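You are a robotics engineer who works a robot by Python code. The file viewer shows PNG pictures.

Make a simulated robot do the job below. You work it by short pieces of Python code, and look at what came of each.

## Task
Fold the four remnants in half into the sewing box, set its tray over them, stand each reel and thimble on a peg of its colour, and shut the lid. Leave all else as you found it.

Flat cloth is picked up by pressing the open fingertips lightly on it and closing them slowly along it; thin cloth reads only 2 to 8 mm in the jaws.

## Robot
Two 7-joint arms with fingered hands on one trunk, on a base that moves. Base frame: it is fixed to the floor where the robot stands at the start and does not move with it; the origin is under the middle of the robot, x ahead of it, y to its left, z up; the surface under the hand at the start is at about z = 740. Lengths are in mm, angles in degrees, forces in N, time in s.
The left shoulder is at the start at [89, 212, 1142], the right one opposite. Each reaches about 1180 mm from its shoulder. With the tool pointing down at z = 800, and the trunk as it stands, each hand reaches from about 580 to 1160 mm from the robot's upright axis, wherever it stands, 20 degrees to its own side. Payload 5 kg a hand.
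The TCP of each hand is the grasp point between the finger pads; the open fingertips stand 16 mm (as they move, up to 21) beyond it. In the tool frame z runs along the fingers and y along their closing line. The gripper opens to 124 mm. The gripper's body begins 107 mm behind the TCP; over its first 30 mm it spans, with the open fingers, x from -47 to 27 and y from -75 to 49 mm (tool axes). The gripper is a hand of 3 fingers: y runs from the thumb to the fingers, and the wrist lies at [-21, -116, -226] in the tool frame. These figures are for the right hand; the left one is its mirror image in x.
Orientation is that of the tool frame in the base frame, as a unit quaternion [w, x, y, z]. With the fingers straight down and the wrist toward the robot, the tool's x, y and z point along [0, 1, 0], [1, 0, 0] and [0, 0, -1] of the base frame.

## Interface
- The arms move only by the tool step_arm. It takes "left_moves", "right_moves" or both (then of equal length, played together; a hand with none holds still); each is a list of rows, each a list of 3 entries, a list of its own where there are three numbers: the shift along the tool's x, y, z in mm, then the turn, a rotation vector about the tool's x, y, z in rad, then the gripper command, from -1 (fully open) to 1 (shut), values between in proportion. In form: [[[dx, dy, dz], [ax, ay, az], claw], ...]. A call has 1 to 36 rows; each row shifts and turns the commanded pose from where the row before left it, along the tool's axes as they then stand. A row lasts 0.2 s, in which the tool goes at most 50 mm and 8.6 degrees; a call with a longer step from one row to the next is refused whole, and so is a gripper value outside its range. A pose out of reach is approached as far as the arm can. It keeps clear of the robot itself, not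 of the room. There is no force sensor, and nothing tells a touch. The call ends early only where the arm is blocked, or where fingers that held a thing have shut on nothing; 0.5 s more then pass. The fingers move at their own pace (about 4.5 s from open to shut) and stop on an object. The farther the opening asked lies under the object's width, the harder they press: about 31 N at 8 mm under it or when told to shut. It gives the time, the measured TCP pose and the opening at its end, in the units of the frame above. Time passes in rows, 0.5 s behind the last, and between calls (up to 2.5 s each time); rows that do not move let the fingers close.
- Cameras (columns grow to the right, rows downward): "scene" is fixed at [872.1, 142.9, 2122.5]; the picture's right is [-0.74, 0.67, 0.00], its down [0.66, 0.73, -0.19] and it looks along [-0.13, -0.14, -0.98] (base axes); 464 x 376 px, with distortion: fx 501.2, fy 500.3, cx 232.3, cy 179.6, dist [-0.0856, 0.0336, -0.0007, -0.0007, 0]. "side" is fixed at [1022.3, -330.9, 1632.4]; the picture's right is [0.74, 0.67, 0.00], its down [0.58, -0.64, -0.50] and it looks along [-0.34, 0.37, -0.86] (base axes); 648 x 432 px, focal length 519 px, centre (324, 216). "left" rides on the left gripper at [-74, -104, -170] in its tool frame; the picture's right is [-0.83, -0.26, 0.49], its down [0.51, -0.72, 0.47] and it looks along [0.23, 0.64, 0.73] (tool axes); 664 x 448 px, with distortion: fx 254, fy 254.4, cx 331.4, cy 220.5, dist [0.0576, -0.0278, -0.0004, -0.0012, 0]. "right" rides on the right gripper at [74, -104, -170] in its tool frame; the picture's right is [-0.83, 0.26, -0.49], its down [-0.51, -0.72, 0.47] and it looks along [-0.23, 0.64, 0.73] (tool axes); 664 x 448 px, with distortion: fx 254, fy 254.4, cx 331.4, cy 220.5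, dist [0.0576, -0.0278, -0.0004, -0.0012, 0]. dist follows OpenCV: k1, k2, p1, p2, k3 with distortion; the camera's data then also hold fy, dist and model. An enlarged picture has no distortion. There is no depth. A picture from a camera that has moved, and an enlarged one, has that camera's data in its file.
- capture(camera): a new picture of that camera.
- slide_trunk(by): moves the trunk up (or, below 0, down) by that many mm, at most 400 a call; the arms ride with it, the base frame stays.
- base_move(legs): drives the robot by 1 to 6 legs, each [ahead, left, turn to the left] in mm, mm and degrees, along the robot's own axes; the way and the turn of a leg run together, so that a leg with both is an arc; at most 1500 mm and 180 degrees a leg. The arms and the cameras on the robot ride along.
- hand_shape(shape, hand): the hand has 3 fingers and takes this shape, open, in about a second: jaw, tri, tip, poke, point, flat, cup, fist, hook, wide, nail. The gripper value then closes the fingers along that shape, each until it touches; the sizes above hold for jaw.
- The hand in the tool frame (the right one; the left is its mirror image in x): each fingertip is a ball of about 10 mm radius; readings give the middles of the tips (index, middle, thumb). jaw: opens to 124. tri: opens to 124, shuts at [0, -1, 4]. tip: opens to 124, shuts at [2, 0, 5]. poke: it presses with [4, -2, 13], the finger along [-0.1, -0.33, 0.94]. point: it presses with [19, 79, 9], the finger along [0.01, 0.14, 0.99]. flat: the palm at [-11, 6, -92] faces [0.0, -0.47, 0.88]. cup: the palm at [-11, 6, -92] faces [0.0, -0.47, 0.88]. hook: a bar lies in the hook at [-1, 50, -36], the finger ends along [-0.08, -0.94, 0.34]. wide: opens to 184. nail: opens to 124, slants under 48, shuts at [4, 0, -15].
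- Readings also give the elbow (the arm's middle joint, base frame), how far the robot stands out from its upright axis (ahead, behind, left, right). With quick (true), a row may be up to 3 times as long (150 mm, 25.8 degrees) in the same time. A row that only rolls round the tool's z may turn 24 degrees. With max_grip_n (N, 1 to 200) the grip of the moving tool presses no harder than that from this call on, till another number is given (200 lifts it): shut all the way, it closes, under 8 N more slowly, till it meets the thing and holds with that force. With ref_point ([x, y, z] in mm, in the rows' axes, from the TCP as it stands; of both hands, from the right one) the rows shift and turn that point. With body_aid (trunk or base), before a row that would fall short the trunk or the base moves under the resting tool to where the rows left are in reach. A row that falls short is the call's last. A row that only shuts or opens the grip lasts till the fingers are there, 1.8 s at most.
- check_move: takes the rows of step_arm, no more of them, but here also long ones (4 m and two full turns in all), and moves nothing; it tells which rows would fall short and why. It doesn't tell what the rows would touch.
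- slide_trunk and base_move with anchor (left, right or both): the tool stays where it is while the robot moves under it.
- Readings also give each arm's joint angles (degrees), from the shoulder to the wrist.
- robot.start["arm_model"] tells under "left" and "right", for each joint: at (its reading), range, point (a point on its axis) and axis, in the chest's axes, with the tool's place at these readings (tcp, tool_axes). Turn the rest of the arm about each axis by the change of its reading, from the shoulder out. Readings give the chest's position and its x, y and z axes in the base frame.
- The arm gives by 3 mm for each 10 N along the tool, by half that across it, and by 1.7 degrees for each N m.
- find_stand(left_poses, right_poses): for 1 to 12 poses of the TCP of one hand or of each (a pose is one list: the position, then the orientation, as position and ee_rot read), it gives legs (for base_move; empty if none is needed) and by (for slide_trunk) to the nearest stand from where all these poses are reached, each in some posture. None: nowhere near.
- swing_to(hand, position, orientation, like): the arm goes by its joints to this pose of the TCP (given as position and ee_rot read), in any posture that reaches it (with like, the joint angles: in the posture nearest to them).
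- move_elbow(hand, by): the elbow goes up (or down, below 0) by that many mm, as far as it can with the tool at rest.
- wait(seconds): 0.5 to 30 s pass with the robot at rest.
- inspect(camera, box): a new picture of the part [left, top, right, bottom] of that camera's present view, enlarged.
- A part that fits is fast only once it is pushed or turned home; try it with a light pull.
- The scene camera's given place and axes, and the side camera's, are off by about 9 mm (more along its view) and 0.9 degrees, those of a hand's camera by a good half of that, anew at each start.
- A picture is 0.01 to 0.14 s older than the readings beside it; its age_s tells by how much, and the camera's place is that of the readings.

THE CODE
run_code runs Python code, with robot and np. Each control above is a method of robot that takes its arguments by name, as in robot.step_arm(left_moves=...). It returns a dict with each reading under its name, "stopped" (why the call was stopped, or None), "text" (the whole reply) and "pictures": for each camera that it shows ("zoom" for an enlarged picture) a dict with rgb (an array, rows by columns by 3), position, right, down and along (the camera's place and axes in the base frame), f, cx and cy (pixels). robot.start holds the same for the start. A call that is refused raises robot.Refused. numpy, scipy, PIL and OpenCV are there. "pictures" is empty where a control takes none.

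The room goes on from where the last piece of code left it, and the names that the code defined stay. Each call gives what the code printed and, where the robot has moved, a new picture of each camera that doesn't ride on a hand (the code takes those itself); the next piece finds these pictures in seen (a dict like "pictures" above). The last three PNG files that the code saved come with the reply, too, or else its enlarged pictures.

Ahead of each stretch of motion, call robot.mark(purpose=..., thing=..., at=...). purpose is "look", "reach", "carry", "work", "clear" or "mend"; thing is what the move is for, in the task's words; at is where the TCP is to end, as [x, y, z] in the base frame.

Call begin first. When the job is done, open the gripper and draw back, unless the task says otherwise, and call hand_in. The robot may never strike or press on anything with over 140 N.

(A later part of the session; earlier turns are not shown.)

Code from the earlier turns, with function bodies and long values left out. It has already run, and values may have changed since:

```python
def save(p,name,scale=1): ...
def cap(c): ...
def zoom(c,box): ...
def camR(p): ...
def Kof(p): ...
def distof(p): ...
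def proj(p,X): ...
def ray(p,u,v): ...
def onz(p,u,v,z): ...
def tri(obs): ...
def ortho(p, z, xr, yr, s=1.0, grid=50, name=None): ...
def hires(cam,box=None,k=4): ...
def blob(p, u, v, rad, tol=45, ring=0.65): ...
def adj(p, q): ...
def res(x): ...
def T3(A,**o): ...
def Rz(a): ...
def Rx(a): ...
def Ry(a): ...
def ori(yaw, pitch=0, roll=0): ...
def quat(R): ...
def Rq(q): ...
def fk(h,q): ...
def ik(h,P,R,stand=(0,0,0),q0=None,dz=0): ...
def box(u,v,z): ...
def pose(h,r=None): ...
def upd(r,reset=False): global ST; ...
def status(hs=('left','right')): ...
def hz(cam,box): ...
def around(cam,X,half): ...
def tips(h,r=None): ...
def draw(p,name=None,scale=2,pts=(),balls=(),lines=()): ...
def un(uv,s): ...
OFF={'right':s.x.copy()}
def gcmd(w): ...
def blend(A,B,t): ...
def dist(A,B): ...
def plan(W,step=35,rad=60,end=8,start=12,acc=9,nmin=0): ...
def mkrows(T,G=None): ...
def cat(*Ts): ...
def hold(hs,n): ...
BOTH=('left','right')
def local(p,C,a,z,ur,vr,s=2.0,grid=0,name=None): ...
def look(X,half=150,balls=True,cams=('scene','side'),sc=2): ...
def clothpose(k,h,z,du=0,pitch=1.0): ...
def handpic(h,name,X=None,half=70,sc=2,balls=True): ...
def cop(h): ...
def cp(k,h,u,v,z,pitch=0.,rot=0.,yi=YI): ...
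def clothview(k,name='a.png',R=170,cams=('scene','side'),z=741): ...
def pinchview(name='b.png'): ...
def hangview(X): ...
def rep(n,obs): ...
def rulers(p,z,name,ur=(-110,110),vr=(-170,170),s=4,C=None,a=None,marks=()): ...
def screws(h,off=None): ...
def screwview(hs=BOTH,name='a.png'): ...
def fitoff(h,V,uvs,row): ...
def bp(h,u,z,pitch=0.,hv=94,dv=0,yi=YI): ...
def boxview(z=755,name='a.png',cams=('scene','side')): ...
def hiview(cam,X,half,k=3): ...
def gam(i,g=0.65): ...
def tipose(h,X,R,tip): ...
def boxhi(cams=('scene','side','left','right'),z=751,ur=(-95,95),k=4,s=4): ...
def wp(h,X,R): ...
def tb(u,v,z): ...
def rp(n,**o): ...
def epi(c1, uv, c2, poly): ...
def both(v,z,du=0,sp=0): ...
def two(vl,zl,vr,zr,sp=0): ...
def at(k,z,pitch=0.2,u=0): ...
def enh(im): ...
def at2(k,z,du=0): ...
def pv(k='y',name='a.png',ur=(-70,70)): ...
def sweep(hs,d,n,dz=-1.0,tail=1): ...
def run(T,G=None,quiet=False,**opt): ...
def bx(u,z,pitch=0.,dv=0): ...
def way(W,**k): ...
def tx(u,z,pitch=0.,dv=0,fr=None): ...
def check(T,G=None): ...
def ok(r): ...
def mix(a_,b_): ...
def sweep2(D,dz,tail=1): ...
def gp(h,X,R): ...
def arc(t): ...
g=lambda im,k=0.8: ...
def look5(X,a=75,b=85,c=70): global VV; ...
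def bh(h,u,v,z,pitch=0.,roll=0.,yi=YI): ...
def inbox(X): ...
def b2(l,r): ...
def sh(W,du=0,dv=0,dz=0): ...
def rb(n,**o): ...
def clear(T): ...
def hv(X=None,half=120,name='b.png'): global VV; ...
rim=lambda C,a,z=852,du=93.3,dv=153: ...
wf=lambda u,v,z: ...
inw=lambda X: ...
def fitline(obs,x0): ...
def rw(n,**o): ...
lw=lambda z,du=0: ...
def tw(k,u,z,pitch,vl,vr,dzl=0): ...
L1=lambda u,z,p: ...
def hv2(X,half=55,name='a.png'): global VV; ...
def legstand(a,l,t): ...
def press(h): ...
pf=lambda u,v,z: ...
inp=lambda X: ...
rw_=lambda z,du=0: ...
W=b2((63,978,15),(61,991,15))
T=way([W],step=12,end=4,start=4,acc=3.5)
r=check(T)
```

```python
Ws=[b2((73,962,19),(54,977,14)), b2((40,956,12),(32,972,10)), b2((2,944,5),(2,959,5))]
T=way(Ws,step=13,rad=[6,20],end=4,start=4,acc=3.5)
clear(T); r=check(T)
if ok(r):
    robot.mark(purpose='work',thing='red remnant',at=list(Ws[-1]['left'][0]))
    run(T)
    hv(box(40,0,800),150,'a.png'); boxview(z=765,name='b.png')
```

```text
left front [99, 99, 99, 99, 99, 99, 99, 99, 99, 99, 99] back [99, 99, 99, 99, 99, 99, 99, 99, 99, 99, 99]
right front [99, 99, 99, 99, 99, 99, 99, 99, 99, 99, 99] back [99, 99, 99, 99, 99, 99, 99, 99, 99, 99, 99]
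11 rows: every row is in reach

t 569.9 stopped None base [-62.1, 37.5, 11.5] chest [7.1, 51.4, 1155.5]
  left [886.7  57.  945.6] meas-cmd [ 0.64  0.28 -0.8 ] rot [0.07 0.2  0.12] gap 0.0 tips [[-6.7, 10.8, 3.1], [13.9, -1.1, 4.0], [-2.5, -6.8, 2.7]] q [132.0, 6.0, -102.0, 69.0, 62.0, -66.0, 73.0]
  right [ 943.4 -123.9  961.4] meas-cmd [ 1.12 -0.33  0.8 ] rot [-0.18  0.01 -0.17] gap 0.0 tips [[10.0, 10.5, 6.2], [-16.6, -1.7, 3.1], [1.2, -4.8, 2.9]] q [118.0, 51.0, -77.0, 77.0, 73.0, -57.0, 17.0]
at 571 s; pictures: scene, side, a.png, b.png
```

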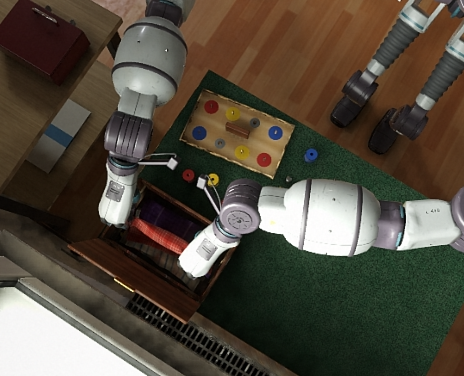

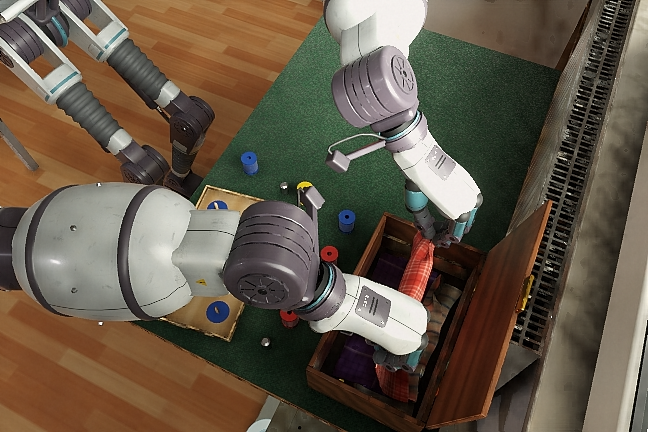

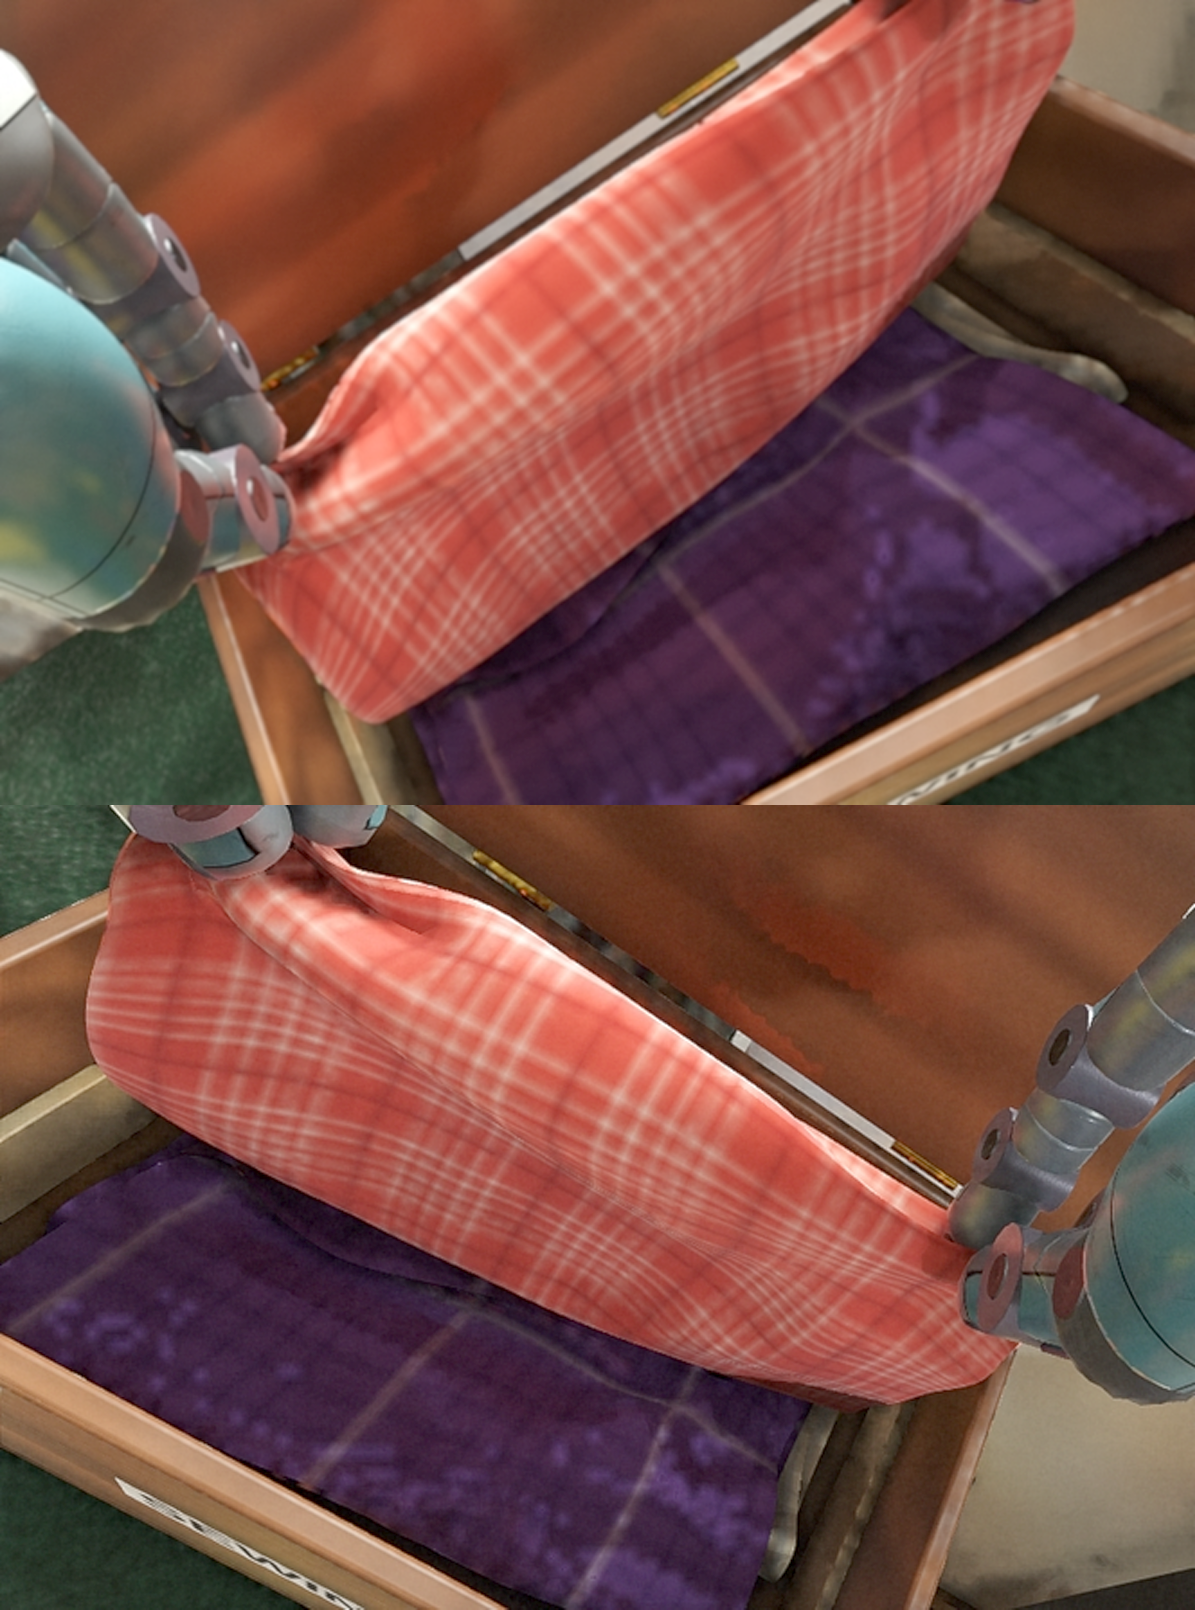

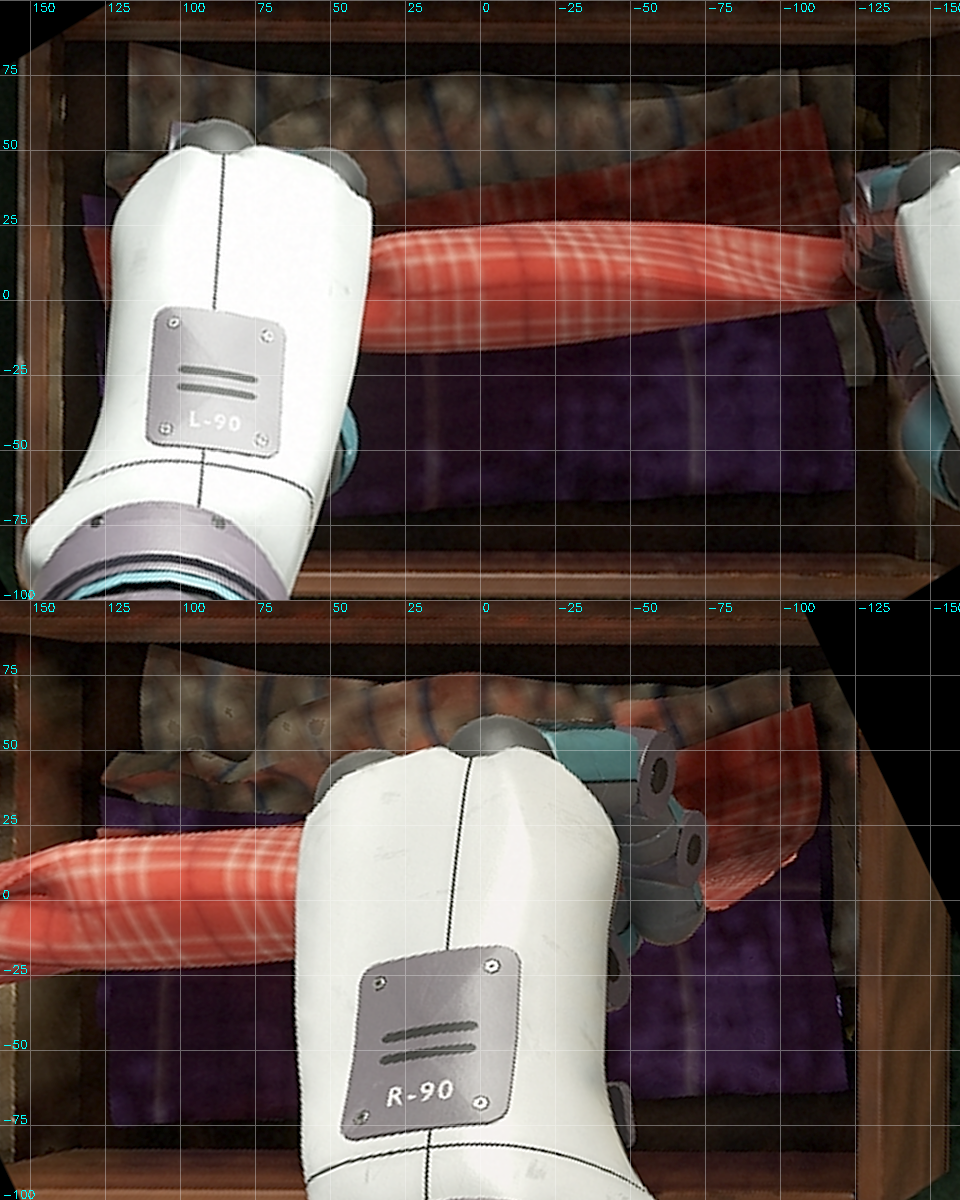

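```python
GO={'left':(0,94),'right':(0,-100)}
Ws=[b2((45,950,12),(22,964,8)), b2((79,957,21),(44,968,12))]
T=way(Ws,step=16,rad=30,end=4,start=4,acc=4)
clear(T); r=check(T)
if ok(r):
    robot.mark(purpose='work',thing='red remnant',at=list(Ws[-1]['left'][0]))
    run(T)
    hv(box(40,0,800),150,'a.png'); boxview(z=765,name='b.png')
```

```text
left front [99, 99, 99, 99, 99, 99, 99, 99, 99, 99] back [99, 99, 99, 99, 99, 99, 99, 99, 99, 99]
right front [99, 99, 99, 99, 99, 99, 99, 99, 99, 99] back [99, 99, 99, 99, 99, 99, 99, 99, 99, 99]
10 rows: every row is in reach

t 576.0 stopped None base [-62.1, 37.5, 11.5] chest [7.1, 51.4, 1155.2]
  left [961.2  76.9 959. ] meas-cmd [ 0.86 -0.23 -0.4 ] rot [-0.11  0.12 -0.06] gap 0.0 tips [[-6.7, 10.8, 3.1], [14.3, -0.3, 3.9], [-2.5, -6.8, 2.7]] q [131.0, 4.0, -105.0, 65.0, 45.0, -58.0, 81.0]
  right [ 983.1 -111.3  970.3] meas-cmd [0.63 0.09 0.7 ] rot [-0.06  0.15  0.03] gap 0.0 tips [[10.0, 10.5, 6.2], [-16.6, -1.7, 3.1], [1.2, -4.8, 2.9]] q [116.0, 49.0, -75.0, 74.0, 71.0, -50.0, 16.0]
at 577 s; pictures: scene, side, a.png, b.png
```

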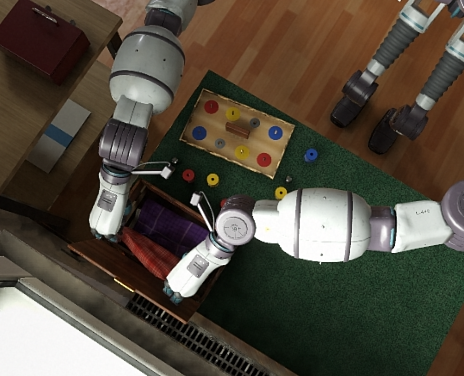

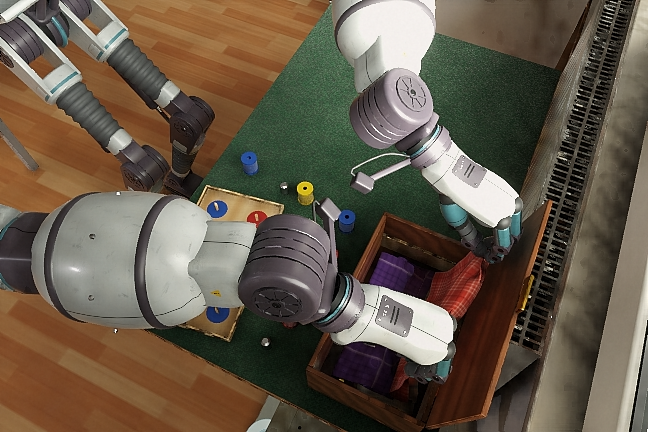

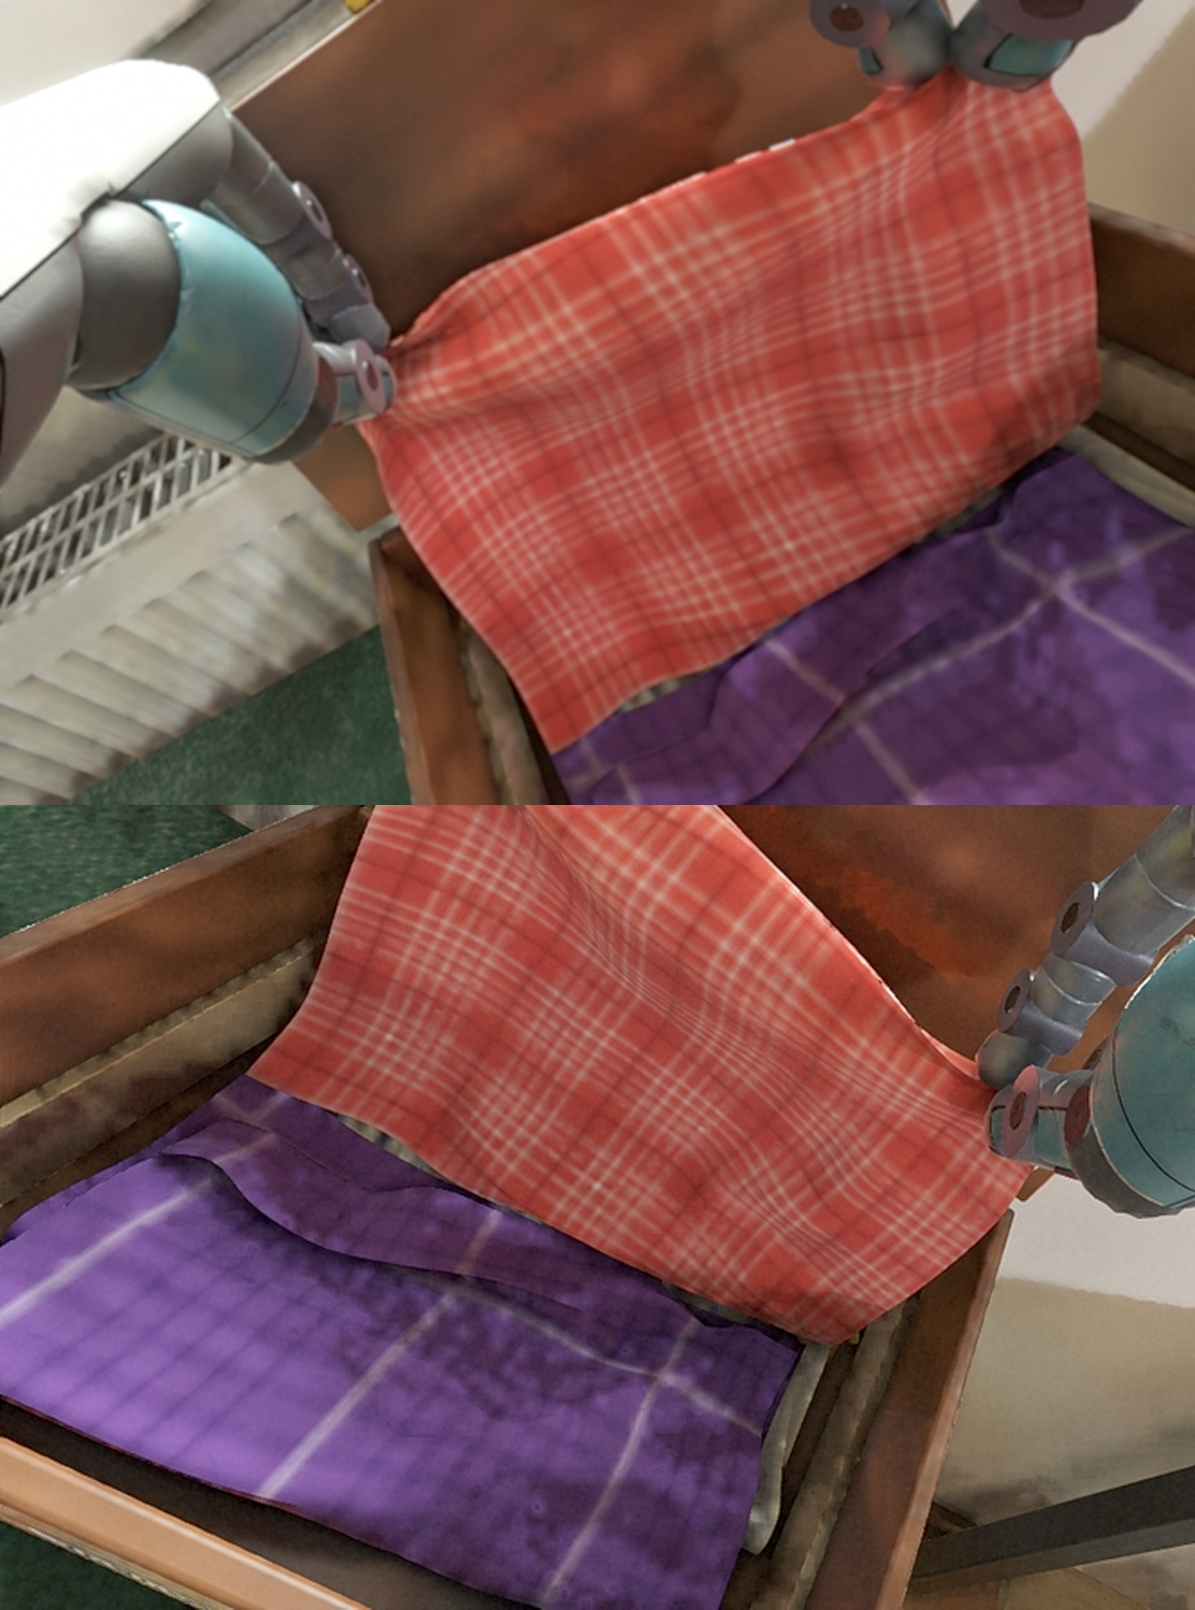

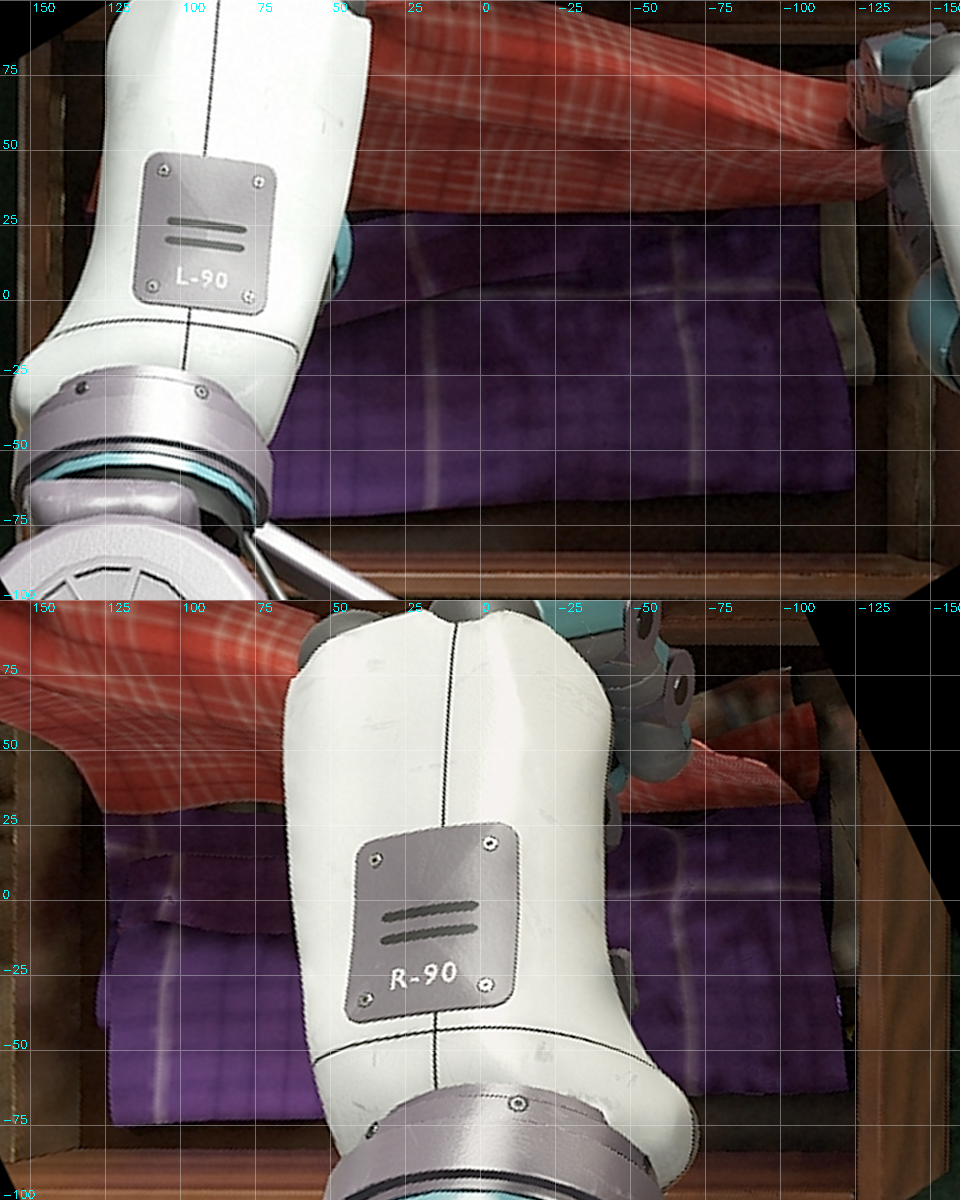

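```python
Ws=[b2((82,968,22),(44,972,12))]
T=way(Ws,step=10,end=4,start=4,acc=4)
r=check(T)
if ok(r):
    run(T)
    hv(box(40,0,800),150,'a.png'); boxview(z=765,name='b.png')
```

```text
3 rows: every row is in reach

t 580.6 stopped None base [-62.1, 37.5, 11.5] chest [7.3, 51.5, 1153.1]
  left [964.   77.9 970.3] meas-cmd [ 0.79 -0.1  -0.1 ] rot [-0.02 -0.03 -0.11] gap 0.0 tips [[-6.7, 10.8, 3.1], [14.3, -0.3, 3.9], [-2.5, -6.8, 2.7]] q [132.0, 4.0, -106.0, 65.0, 45.0, -57.0, 82.0]
  right [ 982.9 -111.   974.5] meas-cmd [0.43 0.39 0.9 ] rot [-0.06  0.15  0.03] gap 0.0 tips [[10.0, 10.5, 6.2], [-16.6, -1.7, 3.1], [1.2, -4.8, 2.9]] q [117.0, 49.0, -75.0, 74.0, 71.0, -51.0, 16.0]
at 582 s; pictures: scene, side, a.png, b.png
```

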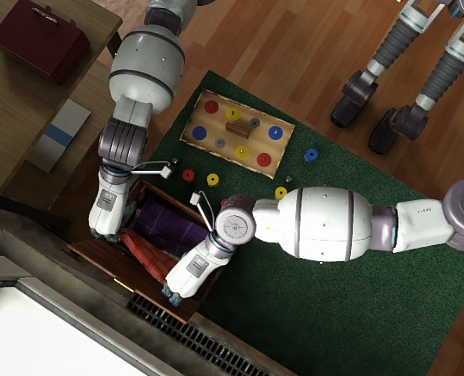

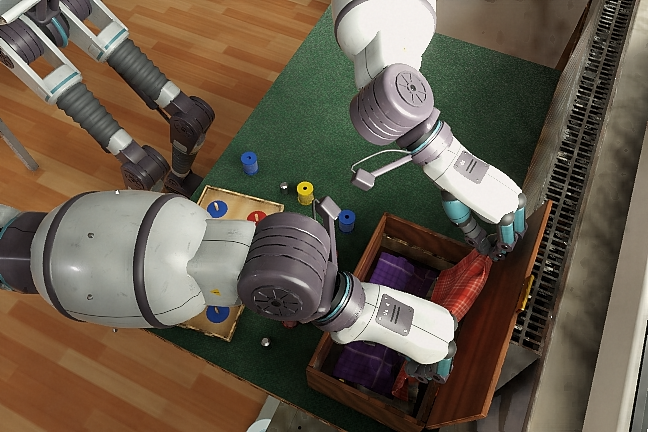

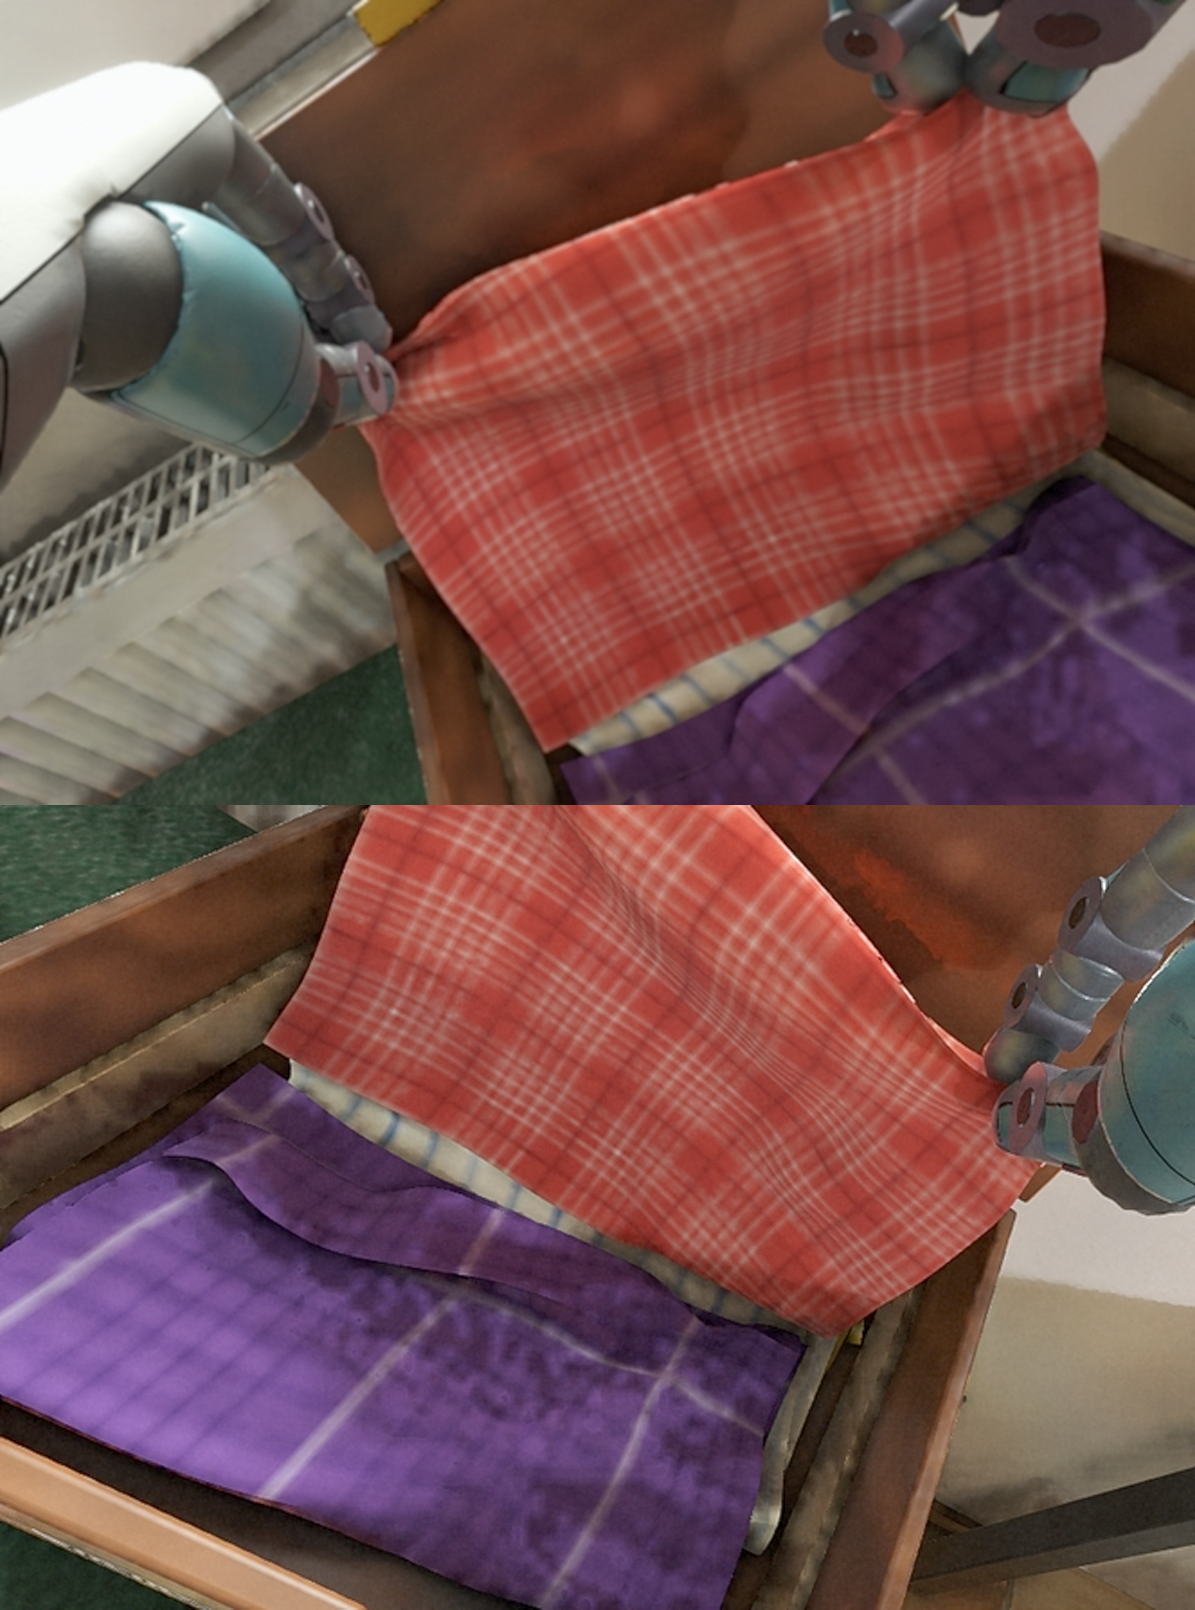

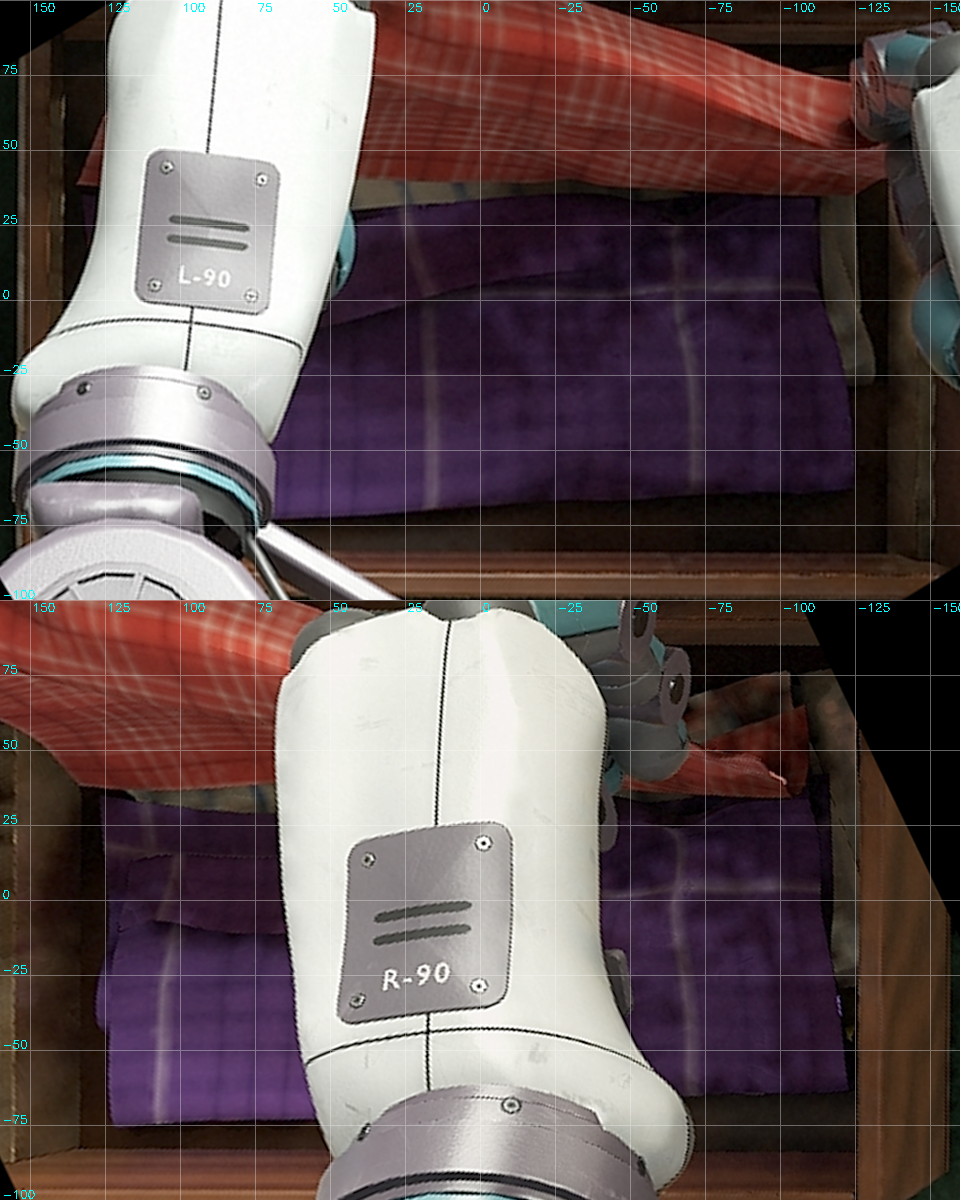

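```python
Ws=[b2((83,977,22),(46,974,12))]
T=way(Ws,step=10,end=4,start=4,acc=4)
r=check(T)
if ok(r):
    run(T)
    hv(box(40,0,800),150,'a.png'); boxview(z=768,name='b.png')
```

```text
3 rows: every row is in reach

t 585.2 stopped None base [-62.1, 37.5, 11.5] chest [7.4, 51.4, 1153.1]
  left [965.1  77.9 979. ] meas-cmd [ 0.94 -0.39 -0.4 ] rot [-0.05  0.14 -0.03] gap 0.0 tips [[-6.7, 10.8, 3.1], [14.3, -0.3, 3.9], [-2.5, -6.8, 2.7]] q [132.0, 4.0, -106.0, 65.0, 46.0, -57.0, 81.0]
  right [ 985.1 -110.3  977. ] meas-cmd [0.71 0.51 1.4 ] rot [-0.06  0.15  0.03] gap 0.0 tips [[10.0, 10.5, 6.2], [-16.6, -1.7, 3.1], [1.2, -4.8, 2.9]] q [117.0, 48.0, -75.0, 73.0, 71.0, -51.0, 16.0]
at 586 s; pictures: scene, side, a.png, b.png
```

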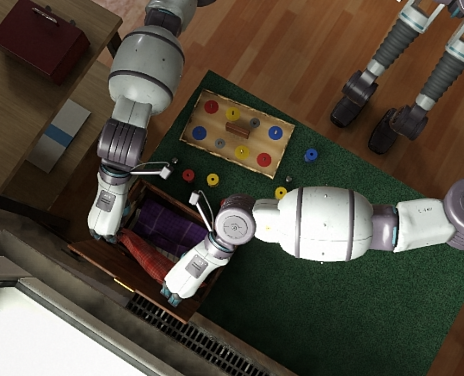

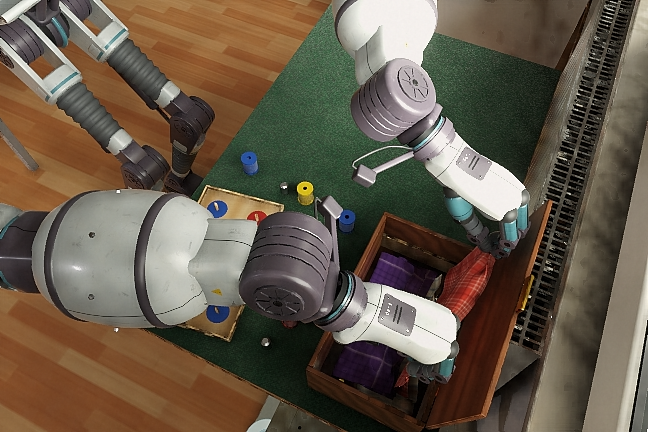

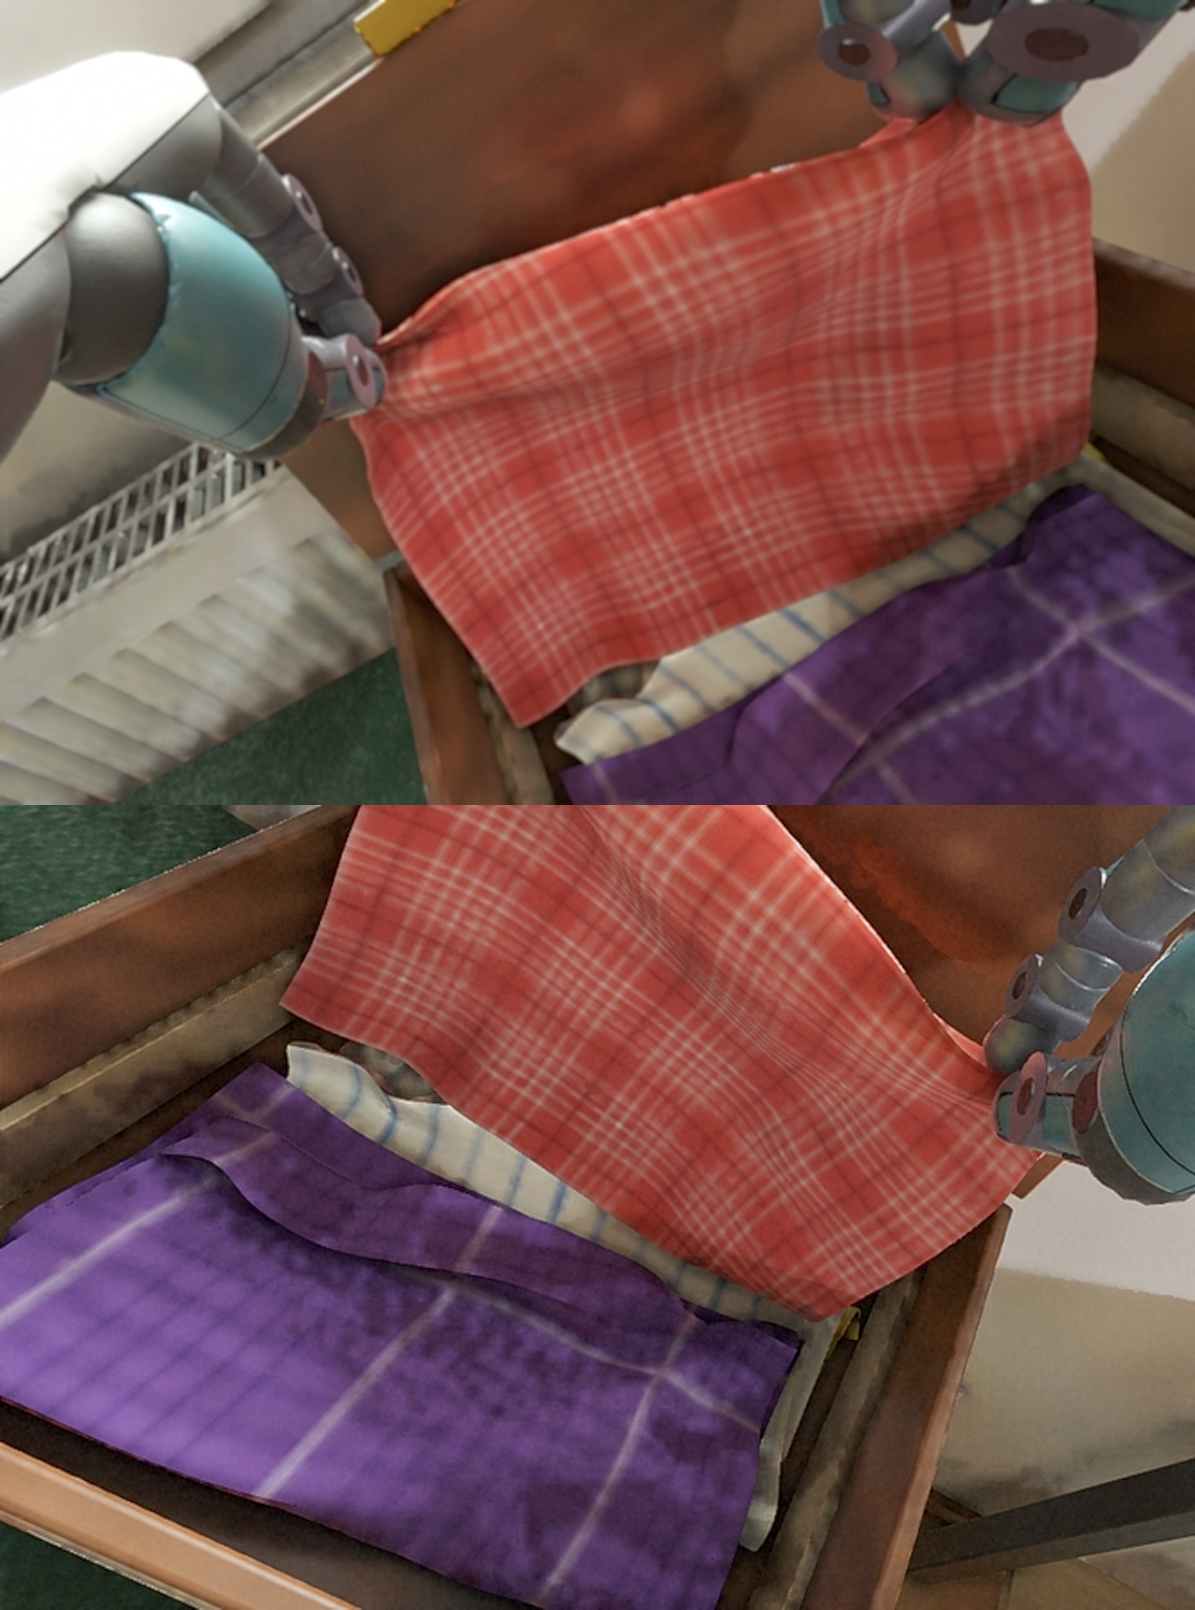

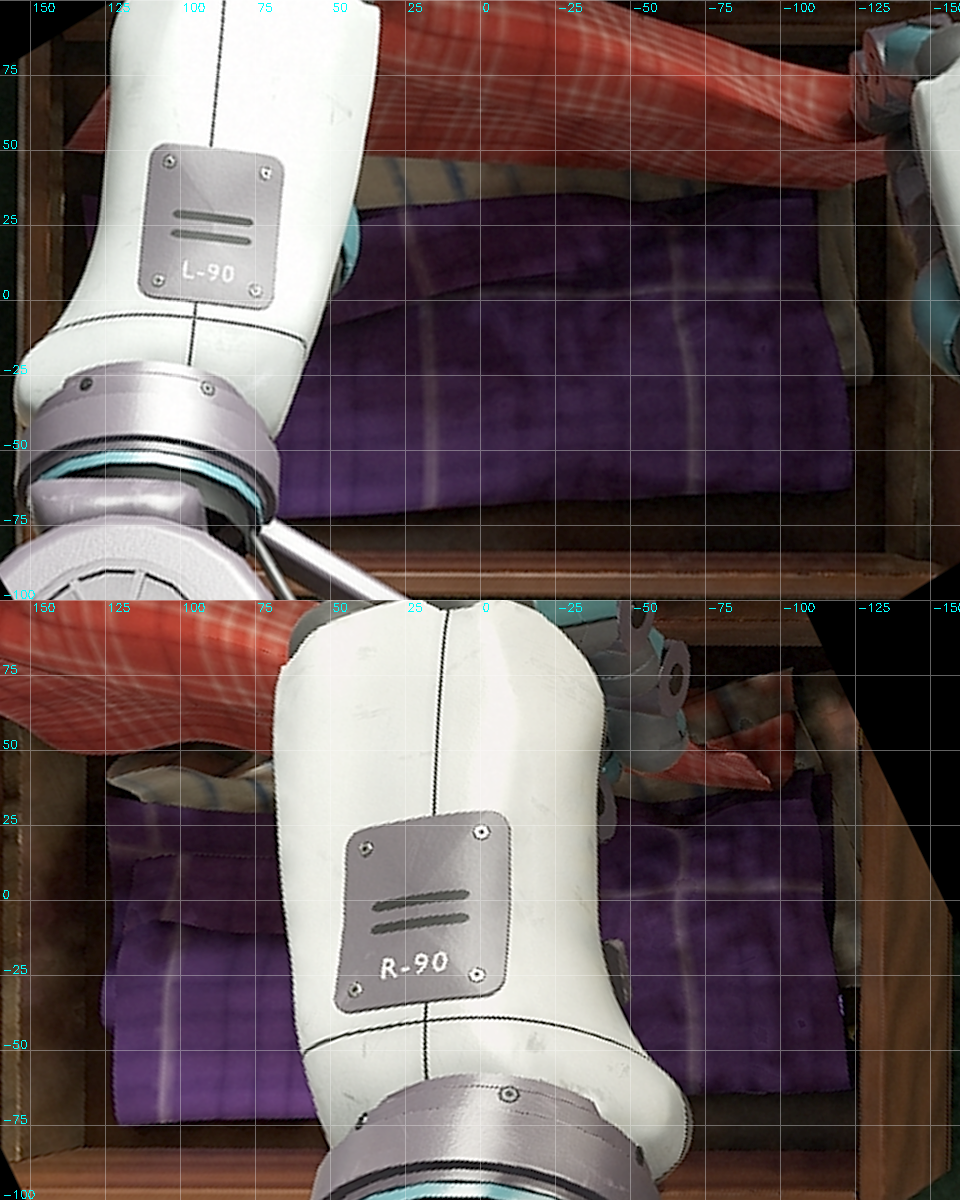

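```python
GO={'left':(0,92),'right':(0,-103)}
Ws=[b2((80,963,21),(44,972,12)), b2((44,956,12),(28,968,9)), b2((4,942,5),(4,955,5)), b2((-26,911,0),(-19,924,0)), b2((-48,876,0),(-40,887,0)), b2((-46,858,0),(-36,868,0))]
T=way(Ws,step=15,rad=[6,20,20,20,10],end=4,start=4,acc=3.5)
clear(T); r=check(T)
if ok(r):
    robot.mark(purpose='work',thing='red remnant',at=list(Ws[-1]['left'][0]))
    run(T)
    hv(box(0,0,790),150,'a.png'); boxview(z=768,name='b.png')
```

```text
left front [99, 99, 99, 99, 99, 99, 99, 99, 99, 99, 99, 99, 99, 99, 99, 22, 18, 17] back [99, 99, 99, 99, 99, 99, 99, 99, 99, 99, 99, 99, 99, 99, 99, 116, 111, 109]
right front [99, 99, 99, 99, 99, 99, 99, 99, 99, 99, 99, 99, 99, 99, 99, 99, 99, 99] back [99, 99, 99, 99, 99, 99, 99, 99, 99, 99, 99, 99, 99, 99, 99, 99, 99, 99]
18 rows: every row is in reach

t 593.1 stopped None base [-62.1, 37.5, 11.5] chest [7.3, 51.3, 1154.5]
  left [842.   38.7 859.4] meas-cmd [ 0.72 -0.28 -1.  ] rot [-0.32 -0.03  0.18] gap 0.0 tips [[-6.7, 10.8, 3.1], [14.2, -1.2, 4.4], [-2.5, -6.8, 2.7]] q [127.0, 6.0, -104.0, 74.0, 61.0, -66.0, 78.0]
  right [ 907.7 -137.9  870.4] meas-cmd [ 0.92 -0.45  0.8 ] rot [ 0.03  0.25 -0.17] gap 0.0 tips [[10.0, 10.5, 6.2], [-16.6, -1.7, 3.1], [1.2, -4.8, 2.9]] q [112.0, 53.0, -79.0, 81.0, 72.0, -56.0, 19.0]
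at 594 s; pictures: scene, side, a.png, b.png
```

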